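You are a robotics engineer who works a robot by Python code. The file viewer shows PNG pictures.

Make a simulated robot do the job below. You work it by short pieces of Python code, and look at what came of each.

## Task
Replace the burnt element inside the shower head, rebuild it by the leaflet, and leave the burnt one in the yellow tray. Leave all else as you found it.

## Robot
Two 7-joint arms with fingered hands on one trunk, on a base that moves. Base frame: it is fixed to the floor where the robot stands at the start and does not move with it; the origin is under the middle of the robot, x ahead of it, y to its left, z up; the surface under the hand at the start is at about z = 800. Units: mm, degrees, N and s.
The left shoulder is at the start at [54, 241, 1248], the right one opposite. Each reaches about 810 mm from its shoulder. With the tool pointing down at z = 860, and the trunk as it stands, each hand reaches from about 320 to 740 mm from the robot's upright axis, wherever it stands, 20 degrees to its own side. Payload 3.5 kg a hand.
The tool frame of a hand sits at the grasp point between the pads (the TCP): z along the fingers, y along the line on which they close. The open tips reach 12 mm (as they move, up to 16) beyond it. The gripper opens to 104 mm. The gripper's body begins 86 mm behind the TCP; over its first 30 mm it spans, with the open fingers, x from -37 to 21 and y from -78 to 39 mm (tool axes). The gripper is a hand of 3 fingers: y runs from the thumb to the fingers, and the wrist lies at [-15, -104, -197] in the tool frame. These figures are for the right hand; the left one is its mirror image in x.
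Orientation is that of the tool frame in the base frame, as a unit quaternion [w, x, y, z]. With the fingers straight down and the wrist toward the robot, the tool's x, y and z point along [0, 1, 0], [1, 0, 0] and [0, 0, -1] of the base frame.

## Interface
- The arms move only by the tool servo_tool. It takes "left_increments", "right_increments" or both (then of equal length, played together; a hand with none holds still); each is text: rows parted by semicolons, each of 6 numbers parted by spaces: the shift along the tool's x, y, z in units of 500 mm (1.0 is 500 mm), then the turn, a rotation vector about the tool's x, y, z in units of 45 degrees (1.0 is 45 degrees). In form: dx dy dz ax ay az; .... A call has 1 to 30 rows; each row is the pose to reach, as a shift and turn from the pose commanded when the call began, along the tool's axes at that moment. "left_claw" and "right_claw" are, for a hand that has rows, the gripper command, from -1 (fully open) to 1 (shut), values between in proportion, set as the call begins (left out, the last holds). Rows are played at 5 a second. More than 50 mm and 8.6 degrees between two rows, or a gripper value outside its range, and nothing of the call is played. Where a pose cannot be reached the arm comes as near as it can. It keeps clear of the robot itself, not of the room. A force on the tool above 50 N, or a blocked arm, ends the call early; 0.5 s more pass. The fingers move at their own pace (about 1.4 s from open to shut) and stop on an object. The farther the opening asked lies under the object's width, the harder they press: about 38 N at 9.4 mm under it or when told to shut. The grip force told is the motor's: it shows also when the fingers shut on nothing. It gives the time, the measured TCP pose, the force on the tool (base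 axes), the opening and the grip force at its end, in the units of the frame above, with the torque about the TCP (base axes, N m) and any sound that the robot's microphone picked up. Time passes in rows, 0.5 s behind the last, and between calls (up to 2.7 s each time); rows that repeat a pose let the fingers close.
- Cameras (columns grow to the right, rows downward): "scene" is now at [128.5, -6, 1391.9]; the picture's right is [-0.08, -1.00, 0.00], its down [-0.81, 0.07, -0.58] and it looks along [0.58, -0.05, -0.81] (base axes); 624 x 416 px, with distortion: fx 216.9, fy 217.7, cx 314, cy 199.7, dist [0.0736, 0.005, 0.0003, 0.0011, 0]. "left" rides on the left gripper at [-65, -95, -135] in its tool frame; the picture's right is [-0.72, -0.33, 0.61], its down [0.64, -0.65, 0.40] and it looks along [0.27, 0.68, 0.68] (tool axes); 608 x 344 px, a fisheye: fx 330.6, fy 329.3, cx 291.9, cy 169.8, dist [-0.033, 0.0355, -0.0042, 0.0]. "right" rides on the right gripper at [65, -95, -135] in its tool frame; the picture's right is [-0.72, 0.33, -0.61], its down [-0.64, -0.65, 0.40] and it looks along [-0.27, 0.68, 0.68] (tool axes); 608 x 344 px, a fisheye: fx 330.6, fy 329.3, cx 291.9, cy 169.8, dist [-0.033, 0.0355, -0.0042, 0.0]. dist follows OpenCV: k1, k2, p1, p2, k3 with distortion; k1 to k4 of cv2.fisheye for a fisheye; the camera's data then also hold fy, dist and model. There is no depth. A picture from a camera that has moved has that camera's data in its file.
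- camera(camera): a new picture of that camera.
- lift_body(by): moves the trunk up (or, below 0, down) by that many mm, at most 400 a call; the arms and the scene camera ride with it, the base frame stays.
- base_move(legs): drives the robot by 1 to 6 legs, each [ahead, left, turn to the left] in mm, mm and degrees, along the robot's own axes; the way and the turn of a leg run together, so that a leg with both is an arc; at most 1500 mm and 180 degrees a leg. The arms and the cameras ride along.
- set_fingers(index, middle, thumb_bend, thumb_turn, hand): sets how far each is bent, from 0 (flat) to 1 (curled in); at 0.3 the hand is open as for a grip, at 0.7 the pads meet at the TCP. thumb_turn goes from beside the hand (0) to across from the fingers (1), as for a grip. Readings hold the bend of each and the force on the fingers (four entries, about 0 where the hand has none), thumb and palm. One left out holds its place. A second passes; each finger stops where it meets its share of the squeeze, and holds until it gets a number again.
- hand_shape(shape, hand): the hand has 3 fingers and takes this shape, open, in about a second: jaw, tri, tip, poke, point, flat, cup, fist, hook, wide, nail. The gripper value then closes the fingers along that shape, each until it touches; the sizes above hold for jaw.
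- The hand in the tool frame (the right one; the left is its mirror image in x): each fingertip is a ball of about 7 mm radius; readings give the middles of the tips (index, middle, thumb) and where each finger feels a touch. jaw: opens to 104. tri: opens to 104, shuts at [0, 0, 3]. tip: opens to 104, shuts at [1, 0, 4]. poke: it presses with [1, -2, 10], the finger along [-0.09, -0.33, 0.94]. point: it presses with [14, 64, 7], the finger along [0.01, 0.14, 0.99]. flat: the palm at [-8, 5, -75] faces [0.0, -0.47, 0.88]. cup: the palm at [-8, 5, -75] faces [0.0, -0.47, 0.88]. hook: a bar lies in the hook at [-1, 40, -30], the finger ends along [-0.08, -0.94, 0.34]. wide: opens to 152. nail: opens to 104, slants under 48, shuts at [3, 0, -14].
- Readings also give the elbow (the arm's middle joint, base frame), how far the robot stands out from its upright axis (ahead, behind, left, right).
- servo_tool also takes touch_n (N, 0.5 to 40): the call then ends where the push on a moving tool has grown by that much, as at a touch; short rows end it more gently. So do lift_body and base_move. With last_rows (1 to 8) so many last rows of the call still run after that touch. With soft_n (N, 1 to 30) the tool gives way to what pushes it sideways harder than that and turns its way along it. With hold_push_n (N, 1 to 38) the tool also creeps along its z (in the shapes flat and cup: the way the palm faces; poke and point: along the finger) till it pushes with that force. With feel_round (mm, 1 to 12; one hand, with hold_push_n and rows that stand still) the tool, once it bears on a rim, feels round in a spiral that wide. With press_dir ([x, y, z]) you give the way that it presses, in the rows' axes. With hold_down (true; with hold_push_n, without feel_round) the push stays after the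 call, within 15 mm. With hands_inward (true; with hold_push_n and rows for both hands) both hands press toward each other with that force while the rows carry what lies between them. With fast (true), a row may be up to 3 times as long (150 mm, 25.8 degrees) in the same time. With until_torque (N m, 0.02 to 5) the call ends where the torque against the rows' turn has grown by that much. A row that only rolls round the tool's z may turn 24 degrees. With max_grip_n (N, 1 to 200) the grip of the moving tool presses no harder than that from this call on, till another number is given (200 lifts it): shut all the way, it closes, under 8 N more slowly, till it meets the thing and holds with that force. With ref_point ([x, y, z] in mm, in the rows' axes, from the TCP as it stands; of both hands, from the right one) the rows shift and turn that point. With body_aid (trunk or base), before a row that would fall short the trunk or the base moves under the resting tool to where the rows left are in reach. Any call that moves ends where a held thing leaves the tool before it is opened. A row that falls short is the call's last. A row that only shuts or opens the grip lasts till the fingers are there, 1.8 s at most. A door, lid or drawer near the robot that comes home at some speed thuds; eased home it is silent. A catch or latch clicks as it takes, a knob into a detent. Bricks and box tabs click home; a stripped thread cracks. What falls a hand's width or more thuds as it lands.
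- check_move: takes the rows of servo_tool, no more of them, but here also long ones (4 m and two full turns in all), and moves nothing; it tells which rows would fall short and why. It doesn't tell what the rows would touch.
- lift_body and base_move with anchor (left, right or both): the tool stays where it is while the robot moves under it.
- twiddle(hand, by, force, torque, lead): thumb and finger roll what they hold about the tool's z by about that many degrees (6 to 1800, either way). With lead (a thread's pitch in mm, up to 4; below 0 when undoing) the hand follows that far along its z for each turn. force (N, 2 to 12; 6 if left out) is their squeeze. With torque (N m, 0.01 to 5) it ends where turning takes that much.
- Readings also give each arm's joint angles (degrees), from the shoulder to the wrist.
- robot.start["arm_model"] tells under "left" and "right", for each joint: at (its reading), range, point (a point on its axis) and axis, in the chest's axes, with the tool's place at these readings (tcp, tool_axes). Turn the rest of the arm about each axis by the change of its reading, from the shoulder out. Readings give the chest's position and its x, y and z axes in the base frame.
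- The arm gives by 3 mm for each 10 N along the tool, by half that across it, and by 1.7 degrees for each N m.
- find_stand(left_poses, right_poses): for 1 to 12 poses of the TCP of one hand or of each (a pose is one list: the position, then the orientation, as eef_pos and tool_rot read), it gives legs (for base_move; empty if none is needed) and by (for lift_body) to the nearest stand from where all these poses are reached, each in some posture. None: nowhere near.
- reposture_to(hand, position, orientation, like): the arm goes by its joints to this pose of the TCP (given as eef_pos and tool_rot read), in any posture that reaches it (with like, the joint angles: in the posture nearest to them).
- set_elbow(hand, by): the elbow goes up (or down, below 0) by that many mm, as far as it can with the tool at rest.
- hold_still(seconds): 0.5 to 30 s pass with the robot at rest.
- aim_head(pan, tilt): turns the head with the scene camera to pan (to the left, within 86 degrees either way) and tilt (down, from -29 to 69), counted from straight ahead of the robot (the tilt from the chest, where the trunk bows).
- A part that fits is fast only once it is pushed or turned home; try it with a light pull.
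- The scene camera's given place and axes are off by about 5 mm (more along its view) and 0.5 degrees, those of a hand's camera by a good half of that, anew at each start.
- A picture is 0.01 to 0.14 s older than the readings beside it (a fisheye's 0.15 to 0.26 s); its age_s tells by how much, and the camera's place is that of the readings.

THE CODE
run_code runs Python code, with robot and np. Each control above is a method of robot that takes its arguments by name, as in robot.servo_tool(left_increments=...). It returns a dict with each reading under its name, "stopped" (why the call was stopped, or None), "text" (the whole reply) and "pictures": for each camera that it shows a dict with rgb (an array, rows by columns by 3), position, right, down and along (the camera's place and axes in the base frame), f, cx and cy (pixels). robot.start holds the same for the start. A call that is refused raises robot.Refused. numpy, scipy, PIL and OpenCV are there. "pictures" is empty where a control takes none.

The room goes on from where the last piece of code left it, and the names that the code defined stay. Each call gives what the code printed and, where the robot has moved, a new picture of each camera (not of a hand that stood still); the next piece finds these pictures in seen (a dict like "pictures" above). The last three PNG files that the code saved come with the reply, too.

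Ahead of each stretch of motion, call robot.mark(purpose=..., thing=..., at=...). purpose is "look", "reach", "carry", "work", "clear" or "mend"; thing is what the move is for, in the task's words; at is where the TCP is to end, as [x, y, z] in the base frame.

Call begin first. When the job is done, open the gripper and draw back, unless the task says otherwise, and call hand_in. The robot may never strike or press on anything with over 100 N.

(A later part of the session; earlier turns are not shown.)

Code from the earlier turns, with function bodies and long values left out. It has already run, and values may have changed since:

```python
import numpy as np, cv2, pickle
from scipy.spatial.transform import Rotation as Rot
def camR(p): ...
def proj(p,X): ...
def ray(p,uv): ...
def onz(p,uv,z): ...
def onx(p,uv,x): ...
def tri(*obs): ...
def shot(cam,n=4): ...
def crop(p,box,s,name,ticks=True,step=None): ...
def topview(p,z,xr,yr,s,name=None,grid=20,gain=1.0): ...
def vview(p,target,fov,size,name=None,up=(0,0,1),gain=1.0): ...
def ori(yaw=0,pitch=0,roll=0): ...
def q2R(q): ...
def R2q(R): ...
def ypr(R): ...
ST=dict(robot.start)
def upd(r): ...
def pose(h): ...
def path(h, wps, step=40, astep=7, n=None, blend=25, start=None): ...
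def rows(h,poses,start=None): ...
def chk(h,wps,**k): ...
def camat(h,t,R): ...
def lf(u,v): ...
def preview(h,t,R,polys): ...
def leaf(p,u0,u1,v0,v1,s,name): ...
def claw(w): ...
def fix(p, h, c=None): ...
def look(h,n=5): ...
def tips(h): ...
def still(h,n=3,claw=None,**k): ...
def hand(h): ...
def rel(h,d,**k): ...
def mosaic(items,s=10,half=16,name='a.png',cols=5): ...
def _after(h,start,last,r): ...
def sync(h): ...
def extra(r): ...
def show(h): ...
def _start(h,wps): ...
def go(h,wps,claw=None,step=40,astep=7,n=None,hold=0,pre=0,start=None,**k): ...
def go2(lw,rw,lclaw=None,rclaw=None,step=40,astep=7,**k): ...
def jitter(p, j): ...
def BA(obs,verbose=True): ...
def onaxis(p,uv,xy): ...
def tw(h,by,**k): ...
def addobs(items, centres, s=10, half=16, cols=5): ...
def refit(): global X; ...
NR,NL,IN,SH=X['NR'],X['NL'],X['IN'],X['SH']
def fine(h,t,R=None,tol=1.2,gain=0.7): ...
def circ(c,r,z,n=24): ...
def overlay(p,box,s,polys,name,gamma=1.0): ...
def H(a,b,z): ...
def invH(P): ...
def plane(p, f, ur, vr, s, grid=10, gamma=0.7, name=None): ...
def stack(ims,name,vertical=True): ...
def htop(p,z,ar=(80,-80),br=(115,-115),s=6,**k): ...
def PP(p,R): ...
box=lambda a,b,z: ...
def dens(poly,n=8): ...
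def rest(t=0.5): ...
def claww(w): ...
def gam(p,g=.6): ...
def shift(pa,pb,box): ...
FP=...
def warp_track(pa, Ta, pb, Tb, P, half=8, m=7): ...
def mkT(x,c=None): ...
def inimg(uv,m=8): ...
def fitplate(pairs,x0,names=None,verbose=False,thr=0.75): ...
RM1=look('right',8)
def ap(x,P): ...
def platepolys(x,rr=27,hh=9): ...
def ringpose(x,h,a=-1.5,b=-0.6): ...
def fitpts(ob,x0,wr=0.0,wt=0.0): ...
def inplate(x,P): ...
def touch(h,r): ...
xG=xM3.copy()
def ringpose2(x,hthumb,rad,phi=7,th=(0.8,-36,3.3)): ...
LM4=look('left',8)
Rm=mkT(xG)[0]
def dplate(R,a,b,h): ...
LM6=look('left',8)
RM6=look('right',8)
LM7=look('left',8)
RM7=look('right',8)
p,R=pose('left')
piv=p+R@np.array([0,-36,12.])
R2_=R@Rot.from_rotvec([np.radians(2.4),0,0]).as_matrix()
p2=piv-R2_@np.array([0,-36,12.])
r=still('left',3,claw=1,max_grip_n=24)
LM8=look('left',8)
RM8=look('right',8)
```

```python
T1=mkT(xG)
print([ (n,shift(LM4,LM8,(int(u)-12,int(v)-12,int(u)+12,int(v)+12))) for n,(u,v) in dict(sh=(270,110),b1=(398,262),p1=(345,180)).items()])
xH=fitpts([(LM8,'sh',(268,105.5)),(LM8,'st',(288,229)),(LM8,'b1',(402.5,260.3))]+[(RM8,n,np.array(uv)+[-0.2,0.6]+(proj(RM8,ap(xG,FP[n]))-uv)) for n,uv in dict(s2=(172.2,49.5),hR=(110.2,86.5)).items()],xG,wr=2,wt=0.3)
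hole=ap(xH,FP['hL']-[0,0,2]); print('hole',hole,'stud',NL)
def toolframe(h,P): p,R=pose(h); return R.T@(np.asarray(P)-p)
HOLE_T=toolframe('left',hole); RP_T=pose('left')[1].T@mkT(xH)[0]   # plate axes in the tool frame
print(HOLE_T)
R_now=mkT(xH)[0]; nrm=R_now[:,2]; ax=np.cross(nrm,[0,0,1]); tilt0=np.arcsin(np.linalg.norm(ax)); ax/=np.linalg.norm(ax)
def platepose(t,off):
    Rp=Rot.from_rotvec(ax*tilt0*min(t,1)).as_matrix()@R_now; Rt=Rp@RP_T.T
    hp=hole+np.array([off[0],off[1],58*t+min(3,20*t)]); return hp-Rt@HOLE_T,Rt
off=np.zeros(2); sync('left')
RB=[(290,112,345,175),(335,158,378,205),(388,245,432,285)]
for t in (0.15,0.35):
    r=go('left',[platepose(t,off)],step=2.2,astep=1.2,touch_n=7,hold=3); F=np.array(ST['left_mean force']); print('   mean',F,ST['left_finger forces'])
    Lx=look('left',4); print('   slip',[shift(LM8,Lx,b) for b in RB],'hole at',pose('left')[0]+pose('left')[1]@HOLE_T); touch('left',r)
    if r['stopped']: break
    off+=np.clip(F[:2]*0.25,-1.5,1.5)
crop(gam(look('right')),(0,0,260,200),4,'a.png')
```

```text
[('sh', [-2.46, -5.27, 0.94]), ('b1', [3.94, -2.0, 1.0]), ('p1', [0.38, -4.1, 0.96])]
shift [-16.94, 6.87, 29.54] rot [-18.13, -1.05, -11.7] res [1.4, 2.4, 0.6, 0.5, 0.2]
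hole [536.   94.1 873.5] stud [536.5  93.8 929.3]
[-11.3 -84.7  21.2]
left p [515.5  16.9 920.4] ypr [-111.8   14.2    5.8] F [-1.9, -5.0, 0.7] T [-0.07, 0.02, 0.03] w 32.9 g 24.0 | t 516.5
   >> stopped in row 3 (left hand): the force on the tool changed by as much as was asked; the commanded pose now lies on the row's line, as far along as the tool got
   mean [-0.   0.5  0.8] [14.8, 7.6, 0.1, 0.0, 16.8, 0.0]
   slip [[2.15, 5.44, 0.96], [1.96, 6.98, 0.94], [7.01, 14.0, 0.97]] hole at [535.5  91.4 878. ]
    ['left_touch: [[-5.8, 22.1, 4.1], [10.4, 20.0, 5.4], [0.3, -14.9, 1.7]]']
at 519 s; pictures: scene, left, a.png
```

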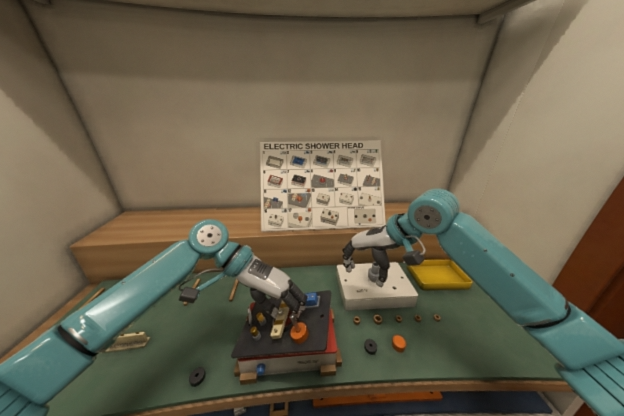

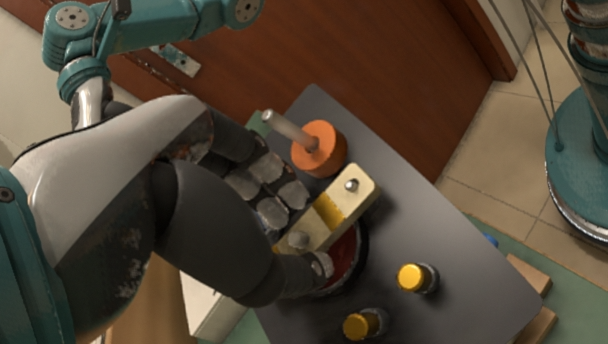

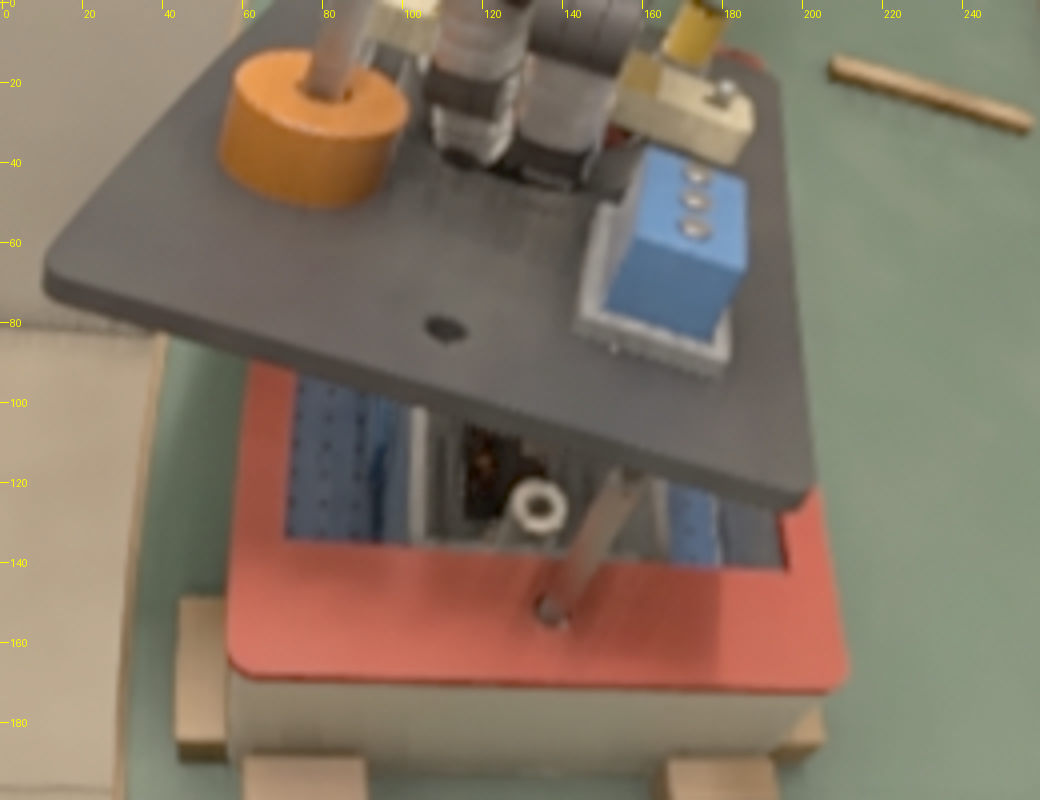

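```python
r=still('left',2,claw=claw(41)); hand('left'); touch('left',r)
r=rel('left',dplate(Rm,0,0,5),step=2,hold=1); 
r=still('left',2,claw=claw(53)); hand('left'); touch('left',r)
LM9=look('left',8); RM9=look('right',8); SM9=shot('scene',8)
print(shift(RM1,RM9,(100,70,190,100)),shift(RM1,RM9,(50,20,100,60)),shift(RM1,RM9,(50,130,100,200)))
overlay(LM9,(230,80,530,344),5,platepolys(xG)+[[ap(xG,FP[n])] for n in FP],'a.png',gamma=.55)
crop(gam(RM9),(0,0,260,200),4,'b.png')
```

```text
left p [515.9  16.9 920.8] ypr [-111.7   14.8    6. ] F [-0.7, -0.5, 1.2] T [0.01, 0.0, 0.02] w 40.7 g 0.1 | t 522.8
   tips [[-7.2, 28.8, 4.7], [11.5, 26.7, 3.7], [-0.4, -26.1, 1.8]] ff [0.0, 0.0, 0.0, 0.1, 1.1, 0.0]
    ['left_touch: [-, -, [-3.3, -31.2, 9.3]]']
left p [516.6  20.1 924.3] ypr [-111.6   14.4    5.4] F [-0.1, 0.5, -0.6] T [0.01, 0.0, -0.02] w 39.7 g 0.1 | t 524.3
left p [516.6  19.9 924.4] ypr [-111.6   14.4    5.4] F [1.1, 1.0, -0.2] T [-0.02, -0.01, 0.01] w 50.9 g 0.0 | t 525.3
   tips [[-6.0, 32.8, 3.3], [11.1, 32.9, 4.0], [0.3, -33.9, 3.1]] ff [0.0, 0.1, 0.1, 0.0, 0.0, 0.1]
    []
[-0.36, -0.71, 0.94] [0.46, -0.98, 0.96] [0.26, 0.04, 0.99]
at 525 s; pictures: scene, left, a.png, b.png
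```

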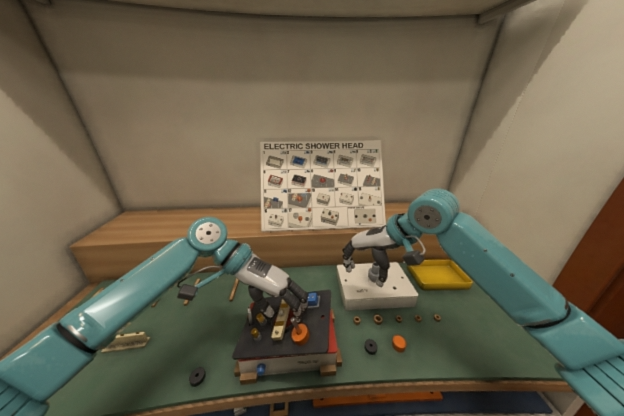

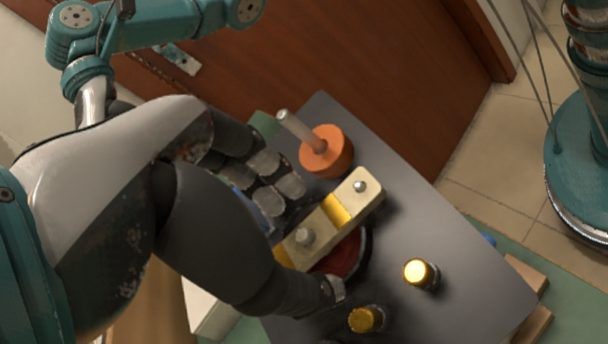

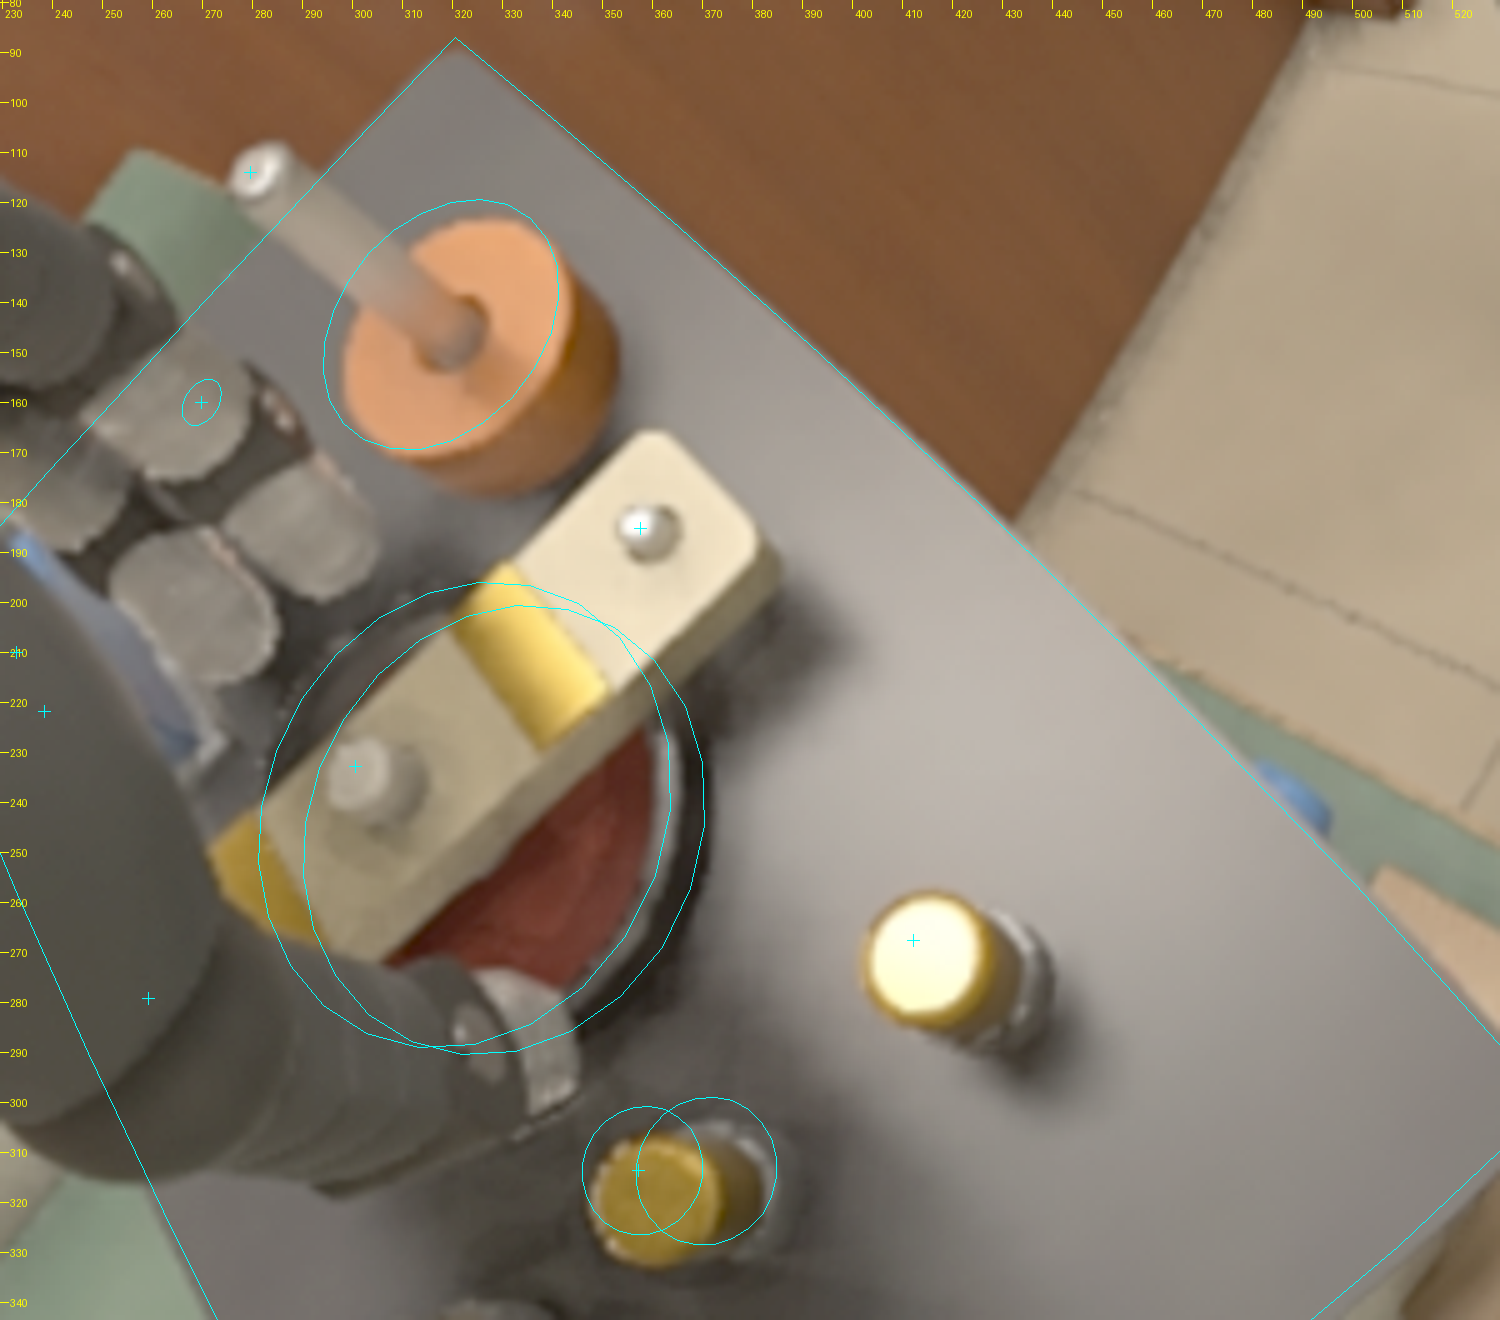

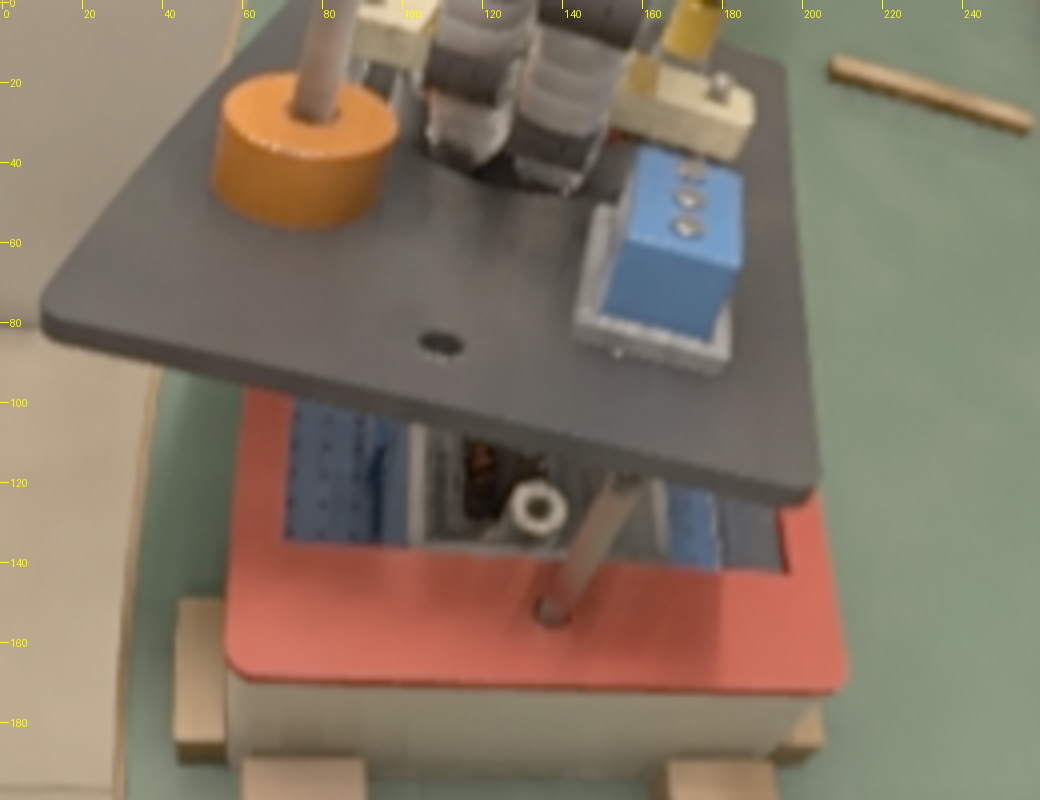

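```python
RB0=ori(-112.1,17.5,6.0); P0=np.array([517.0,19.4,915.3])
r=go('left',[(P0+dplate(Rm,0,0,6),RB0),(P0+dplate(Rm,0,0,-3),RB0)],claw=claw(56),step=1.6,astep=1.2,touch_n=3.5,hold=1); hand('left'); touch('left',r)
print(np.array([inplate(xG,t) for t in tips('left')]))
LN0=look('left',8); RN0=look('right',8)
print([shift(LM7,LN0,b) for b in RB])
crop(gam(LN0,.55),(230,150,430,344),5,'a.png'); crop(gam(RN0),(40,0,220,110),7,'b.png')
```

```text
left p [517.9  19.1 916.4] ypr [-112.2   17.4    6.1] F [-0.2, 1.0, 0.7] T [-0.02, 0.01, 0.01] w 56.0 g 0.1 | t 528.1
   >> stopped in row 11 (left hand): the force on the tool changed by as much as was asked; the commanded pose now lies on the row's line, as far along as the tool got
   tips [[-6.0, 34.6, 3.5], [10.2, 35.3, 3.5], [0.2, -36.1, 3.0]] ff [0.1, 0.4, 0.0, 0.1, 0.5, 0.0]
    ['left_touch: [-, [6.9, 34.2, 12.6], [-1.0, -32.5, 5.6]]']
[[ -8.7 -34.7  11.4]
 [  7.3 -37.3  11.5]
 [  6.   34.8  11.8]]
[[-0.58, -0.98, 0.94], [-1.83, -0.91, 0.97], [1.78, 0.85, 1.0]]
at 528 s; pictures: scene, left, a.png, b.png
```

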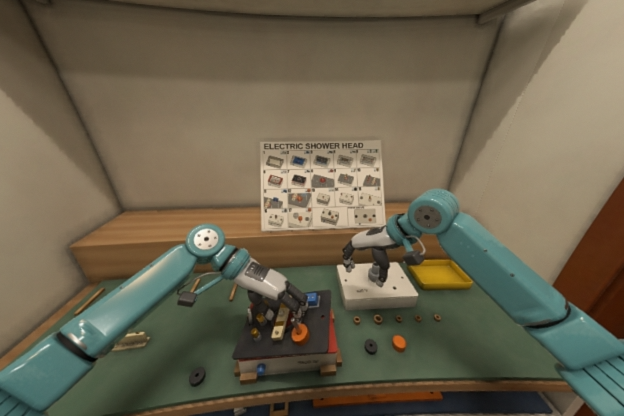

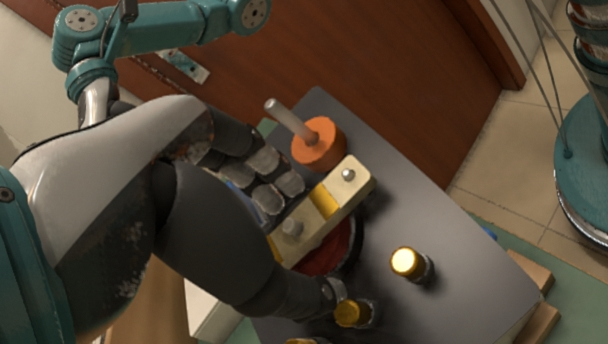

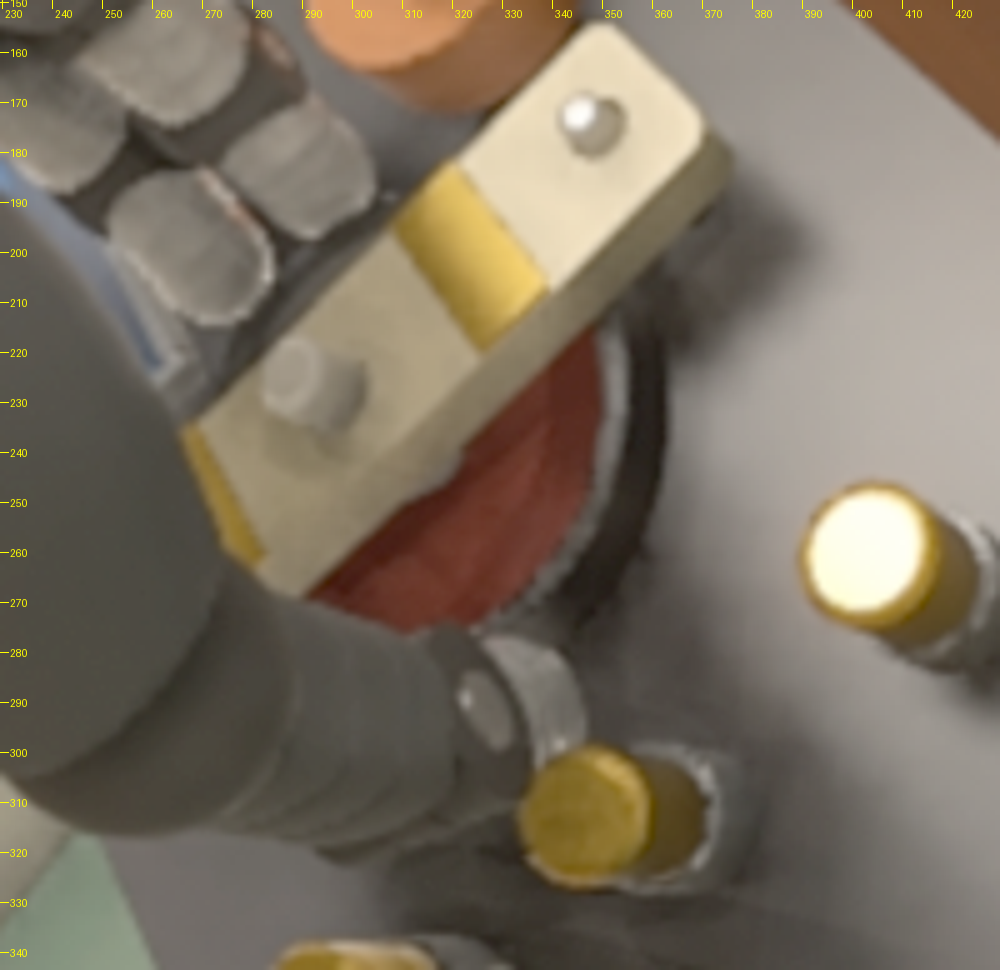

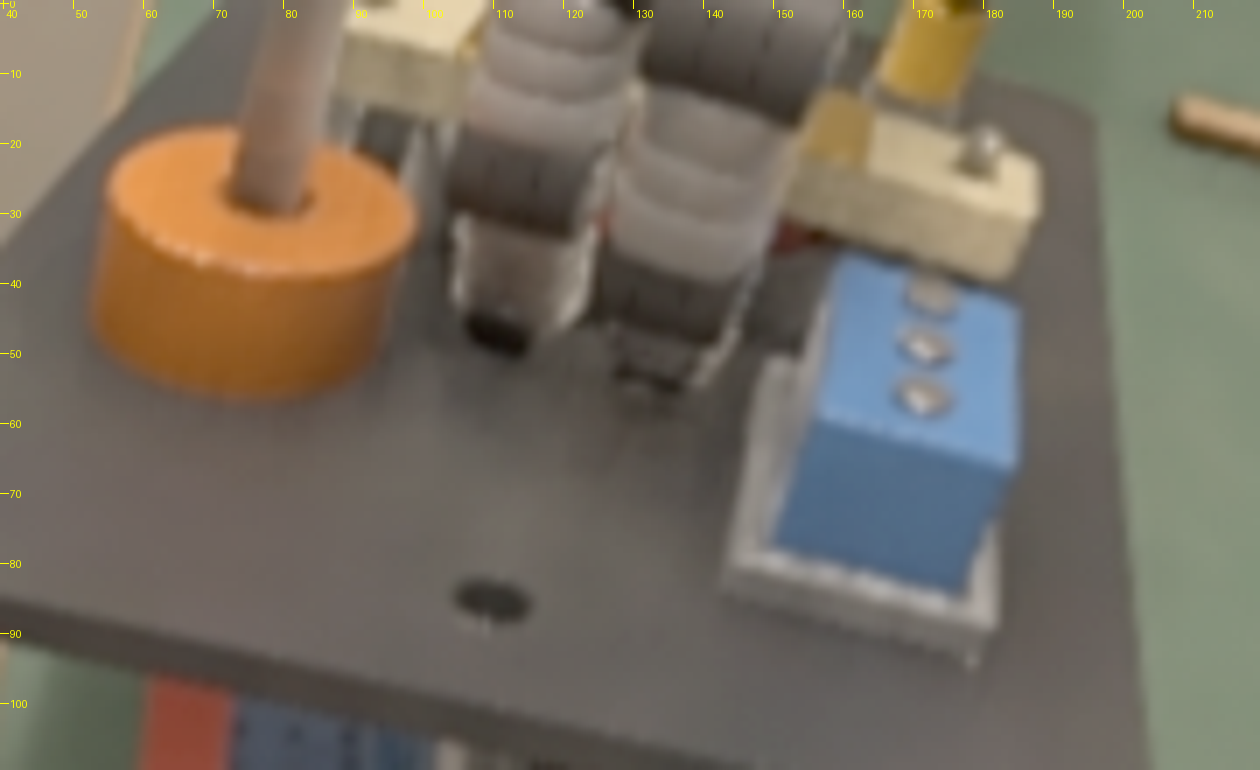

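```python
p,R=pose('left'); piv=p+R@np.array([0,35,12.])
R2_=R@Rot.from_rotvec([np.radians(-1.3),0,0]).as_matrix(); p2=piv-R2_@np.array([0,35,12.])+dplate(Rm,0,0.8,-0.8)
r=go('left',[(p2,R2_)],astep=0.8,step=1,hold=3); hand('left'); touch('left',r); print(ST['left_mean force'])
print(np.array([inplate(xG,t) for t in tips('left')]))
LN1=look('left',8); RN1=look('right',8)
print([shift(LM7,LN1,b) for b in RB],shift(RN0,RN1,(100,70,190,100)))
crop(gam(LN1,.55),(230,150,430,344),5,'a.png')
```

```text
left p [518.9  19.5 916.6] ypr [-112.3   18.5    6.4] F [0.7, 1.6, 4.0] T [0.16, -0.07, 0.0] w 56.2 g 0.0 | t 529.4
   tips [[-6.0, 34.6, 3.5], [10.6, 34.9, 4.7], [-0.1, -35.4, 2.2]] ff [0.0, 0.1, 0.0, 0.0, 4.8, 0.0]
    ['left_touch: [-, -, [-3.5, -38.9, 12.0]]']
[0.59, 1.15, 4.56]
[[ -7.8 -34.2  12.4]
 [  8.6 -36.5  11.4]
 [  6.5  34.6  12.2]]
[[0.15, -2.58, 0.89], [-2.0, -2.94, 0.97], [0.29, -2.42, 0.99]] [-0.11, 0.41, 0.96]
at 529 s; pictures: scene, a.png
```

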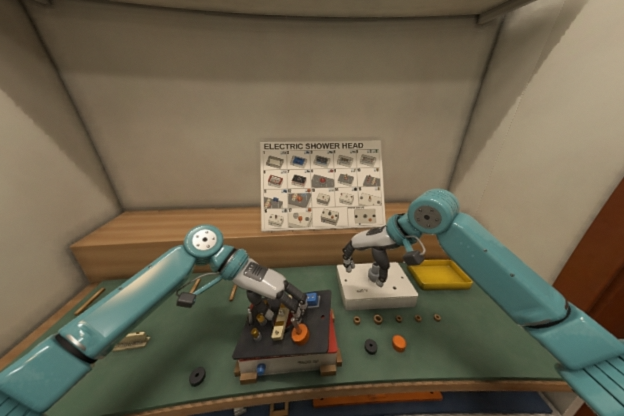

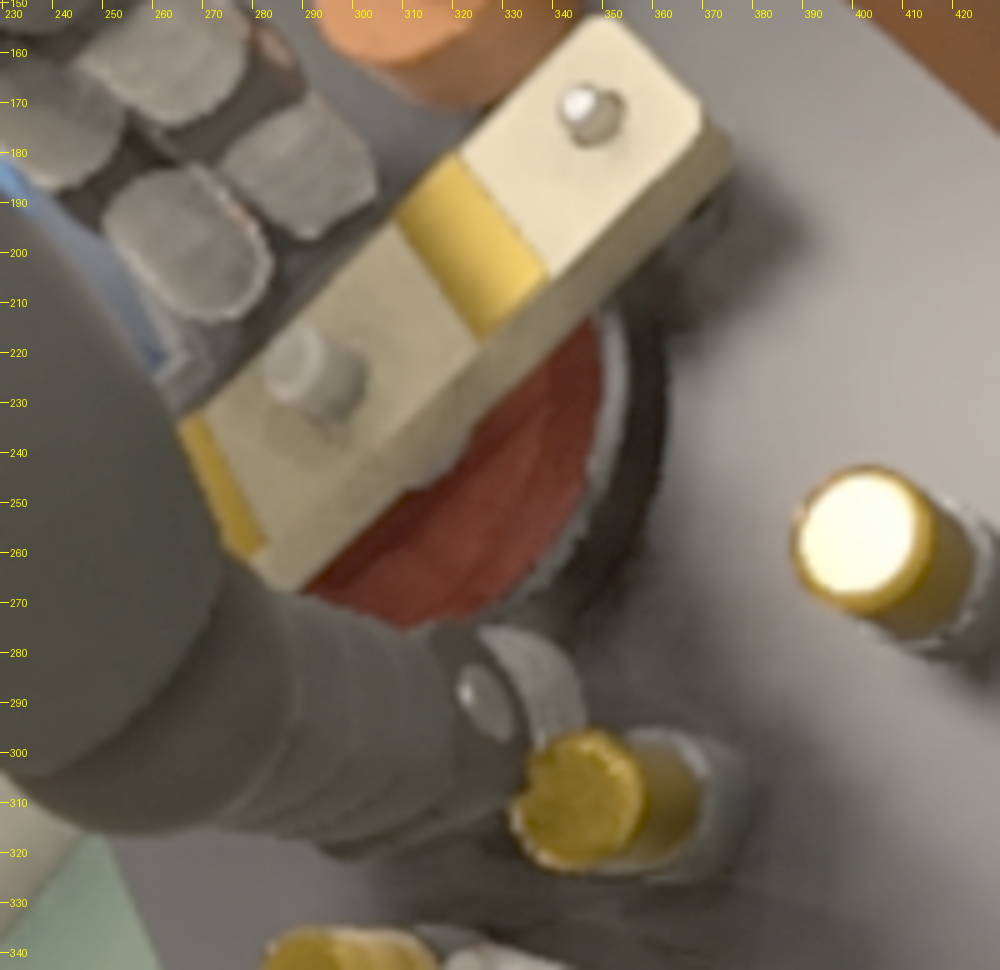

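```python
r=still('left',4,claw=1,max_grip_n=20); hand('left'); touch('left',r); print(ST['left_mean force'])
print(np.array([inplate(xG,t) for t in tips('left')]))
LN2=look('left',8); RN2=look('right',8)
print([shift(LN1,LN2,b) for b in RB],shift(RN0,RN2,(100,70,190,100)))
crop(gam(LN2,.55),(230,150,430,344),5,'a.png'); crop(gam(RN2),(40,0,220,160),6,'b.png')
print([l for l in r['text'].split('\n') if 'mean' in l])
```

```text
left p [519.   19.7 916.4] ypr [-112.2   18.4    6.4] F [0.5, 1.6, 5.4] T [0.31, -0.09, 0.05] w 46.3 g 20.5 | t 530.6
   tips [[-5.9, 30.9, 3.8], [10.9, 29.5, 4.2], [0.2, -32.3, 2.9]] ff [13.2, 6.2, 0.0, 0.1, 23.4, 0.0]
    ['left_touch: [[-5.9, 27.1, 4.4], [9.8, 23.5, 3.7], [-0.1, -29.4, 5.5]]']
[0.12, 1.55, 4.38]
[[ -7.2 -30.3  11.9]
 [  9.7 -30.9  11.6]
 [  6.4  31.8  11.5]]
[[-0.53, 0.07, 0.99], [-0.6, 0.08, 0.99], [-0.71, -0.18, 0.99]] [0.13, 0.63, 0.95]
['left_mean force: [0.12, 1.55, 4.38]', 'right_mean force: [0.01, -0.06, 0.02]']
at 531 s; pictures: scene, left, a.png, b.png
```

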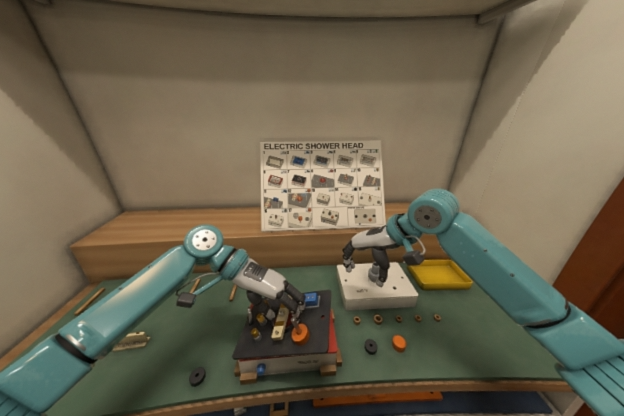

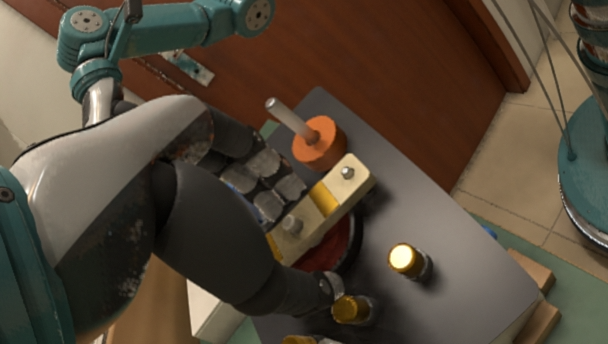

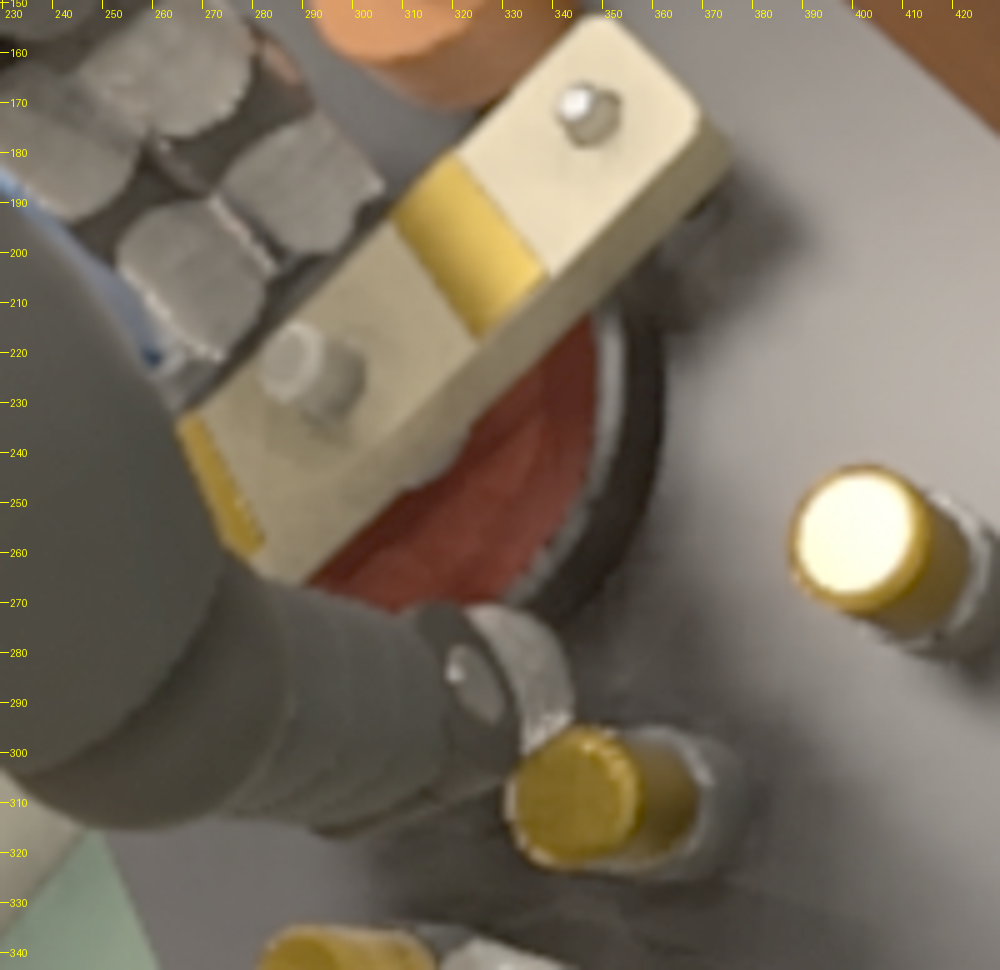

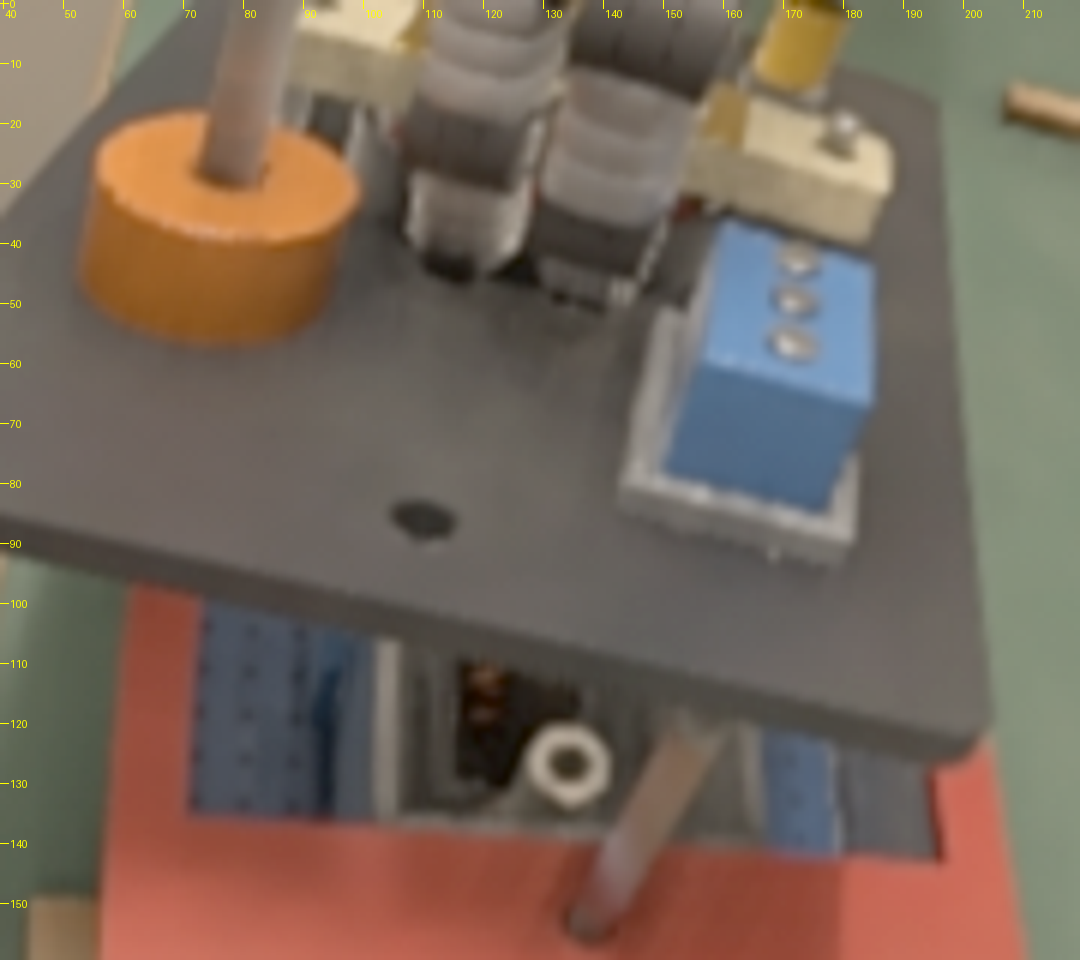

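```python
hole=np.array([536.3,93.8,874.5]); R_now=mkT(xG)[0]
HOLE_T=toolframe('left',hole); RP_T=pose('left')[1].T@R_now
nrm=R_now[:,2]; ax=np.cross(nrm,[0,0,1]); tilt0=np.arcsin(np.linalg.norm(ax)); ax/=np.linalg.norm(ax)
def platepose(dz,off):
    th=max(0,np.arctan(np.tan(tilt0)-dz/166))
    Rp=Rot.from_rotvec(ax*(tilt0-th)).as_matrix()@R_now; Rt=Rp@RP_T.T
    return hole+np.array([off[0],off[1],dz])-Rt@HOLE_T,Rt
START=pose('left'); off=np.zeros(2)
def liftstep(dz,**k):
    global START,off
    tgt=platepose(dz,off)
    r=go('left',[tgt],start=START,step=k.get('step',2),astep=1.0,hold=4); START=tgt
    F=np.array(ST['left_mean force']); Lx=look('left',4)
    sl=[shift(LN2,Lx,b) for b in RB]
    print('   dz',dz,'mean',F,'ff',ST['left_finger forces'],'slip',sl,'hole at',pose('left')[0]+pose('left')[1]@HOLE_T); touch('left',r)
    lat=F[:2]; off=off+np.clip(np.sign(lat)*np.maximum(0,np.abs(lat)-0.8)*0.3,-1.5,1.5)
    return r,F,max(abs(v) for s_ in sl for v in s_[:2])
for dz in (4,8,13):
    r,F,sl=liftstep(dz)
    if r['stopped'] or sl>4 or F[2]<-5.5: break
crop(gam(look('right')),(0,0,260,200),4,'a.png'); crop(gam(shot('scene',8)),(220,265,360,390),8,'b.png')
```

```text
left p [518.9  19.2 915.6] ypr [-112.2   17.5    5.9] F [0.4, 2.6, 0.9] T [-0.02, -0.03, 0.01] w 44.8 g 20.2 | t 531.9
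   dz 4 mean [0.3 2.5 0.5] ff [12.9, 5.9, 0.0, 0.1, 21.0, 0.1] slip [[1.01, -0.34, 0.98], [1.97, 0.02, 1.0], [3.04, 0.97, 1.0]] hole at [536.3  94.  874.9]
    ['left_touch: [[-6.2, 25.0, 3.6], [8.9, 24.4, 3.3], [-1.4, -27.7, 2.2]]']
left p [517.1  18.8 917. ] ypr [-111.9   16.3    5.6] F [0.0, 1.5, -2.5] T [-0.01, -0.02, 0.01] w 44.6 g 19.9 | t 533.2
   dz 8 mean [-0.1  1.6 -2.6] ff [12.5, 5.8, 0.1, 0.0, 20.8, 0.0] slip [[3.51, 0.52, 0.96], [4.5, 1.34, 0.99], [5.05, 2.03, 0.98]] hole at [534.4  94.5 878. ]
    ['left_touch: [[-7.3, 26.1, 3.9], [8.2, 24.2, 3.9], [-0.7, -28.1, 3.2]]']
at 533 s; pictures: scene, a.png, b.png
```

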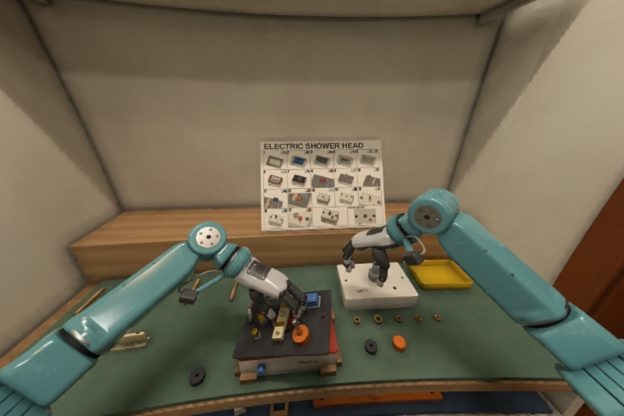

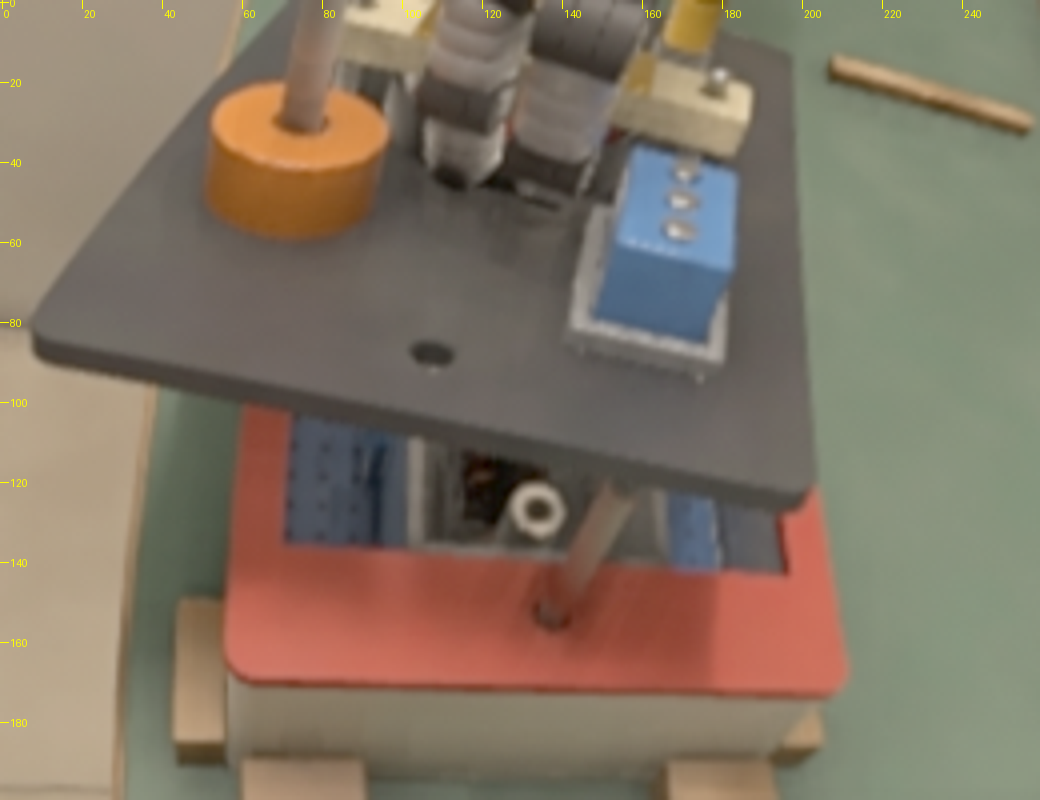

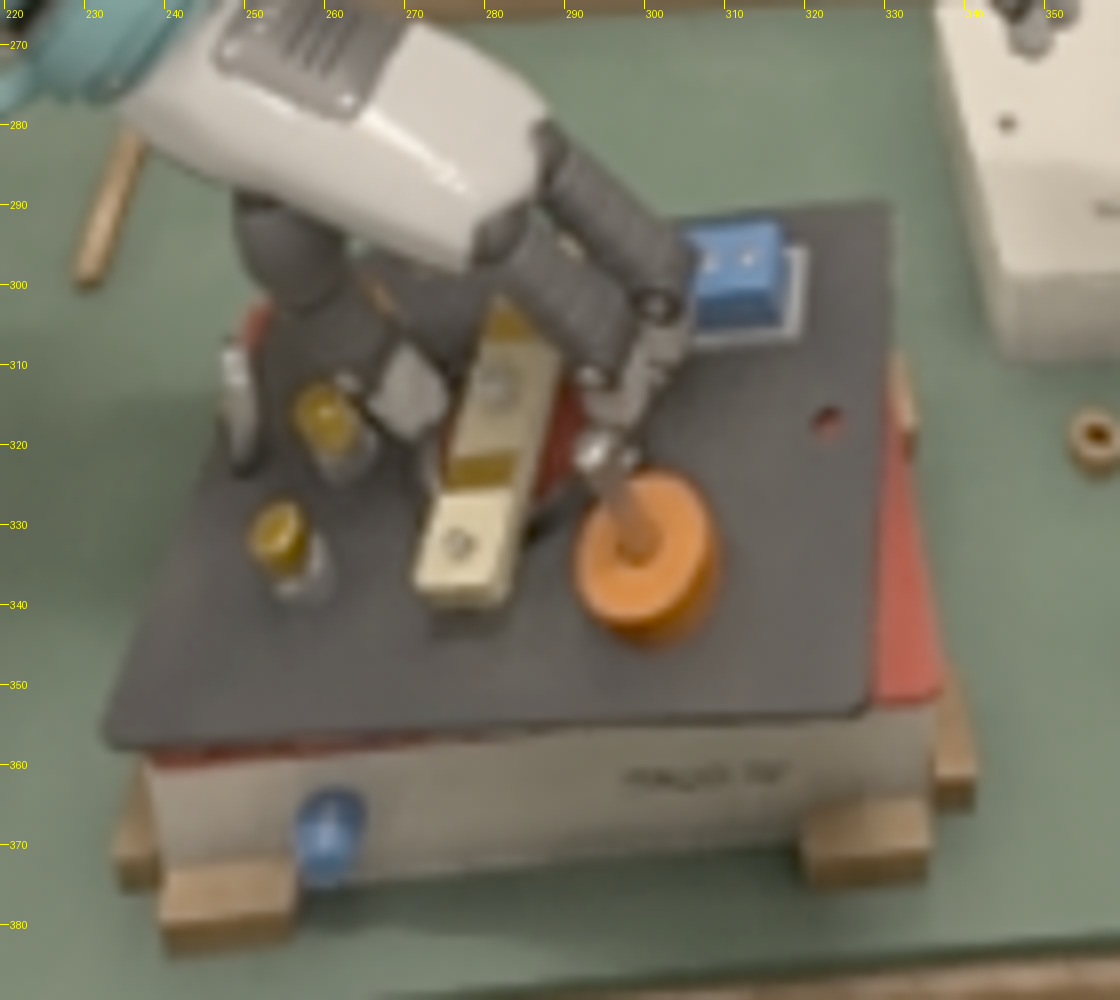

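```python
LN2=look('left',6)
def tz(r,h='left'):
    t=r.get(h+'_touch'); 
    if t is None:
        import re; l=[l for l in r['text'].split('\n') if l.startswith(h+'_touch')]
        if not l: return []
        t=eval(l[0].split(':',1)[1].replace('-,','None,').replace('-]','None]'))
    return t
for dz in (14,21,29,37):
    r,F,sl=liftstep(dz,step=2.2)
    if r['stopped'] or sl>3 or F[2]<-5.5 or ST['left_gripper_width']<42.5: break
crop(gam(look('right')),(0,0,260,200),4,'a.png'); crop(gam(shot('scene',8)),(220,265,360,390),8,'b.png')
```

```text
left p [518.9  16.7 920.2] ypr [-111.9   14.6    5.1] F [0.9, -0.1, -2.3] T [0.0, 0.02, -0.03] w 44.3 g 19.8 | t 534.7
   dz 14 mean [ 0.5  0.9 -2.8] ff [12.6, 6.3, 0.1, 0.1, 20.0, 0.0] slip [[-0.88, 1.04, 0.99], [-0.19, -0.22, 0.99], [0.82, -2.06, 0.99]] hole at [536.5  93.5 883.6]
    ['left_touch: [[-4.6, 27.2, 4.3], [9.5, 24.2, 2.6], [-1.1, -27.7, 2.7]]']
left p [516.9  15.1 925.3] ypr [-111.8   12.4    4. ] F [0.4, 1.2, -3.3] T [-0.03, -0.04, 0.0] w 43.6 g 20.0 | t 536.4
   dz 21 mean [ 0.4  0.6 -3.2] ff [12.1, 5.4, 0.0, 0.1, 19.3, 0.1] slip [[-0.18, 1.04, 0.99], [0.6, 0.08, 0.99], [1.18, -1.31, 0.99]] hole at [534.6  93.3 891.9]
    ['left_touch: [[-6.7, 26.7, 3.0], [9.1, 23.4, 4.6], [-1.3, -27.9, 3.2]]']
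left p [519.5  14.2 928.2] ypr [-111.7   10.     3.3] F [-0.4, 0.4, -2.3] T [-0.07, 0.03, 0.02] w 43.4 g 19.2 | t 538.1
   dz 29 mean [-0.2 -0.1 -2.1] ff [12.6, 5.8, 0.0, 0.0, 18.8, 0.0] slip [[0.9, 0.83, 0.97], [1.29, 0.27, 0.98], [1.41, -1.19, 0.98]] hole at [537.4  93.8 898.3]
    ['left_touch: [[-5.7, 26.8, 3.7], [8.8, 23.6, 4.1], [-0.8, -28.8, 3.1]]']
left p [517.2  13.4 932.4] ypr [-111.4    7.3    2.1] F [-0.4, 1.1, -2.7] T [-0.06, 0.0, 0.01] w 43.4 g 20.2 | t 539.8
   dz 37 mean [-0.2  0.5 -2. ] ff [12.5, 5.8, 0.0, 0.1, 18.7, 0.0] slip [[1.76, 1.04, 0.96], [1.95, 0.59, 0.97], [2.47, -1.05, 0.97]] hole at [534.8  94.5 906.6]
    ['left_touch: [[-5.6, 26.5, 4.3], [9.1, 24.5, 4.0], [-1.2, -27.5, 3.4]]']
at 540 s; pictures: scene, left, a.png, b.png
```

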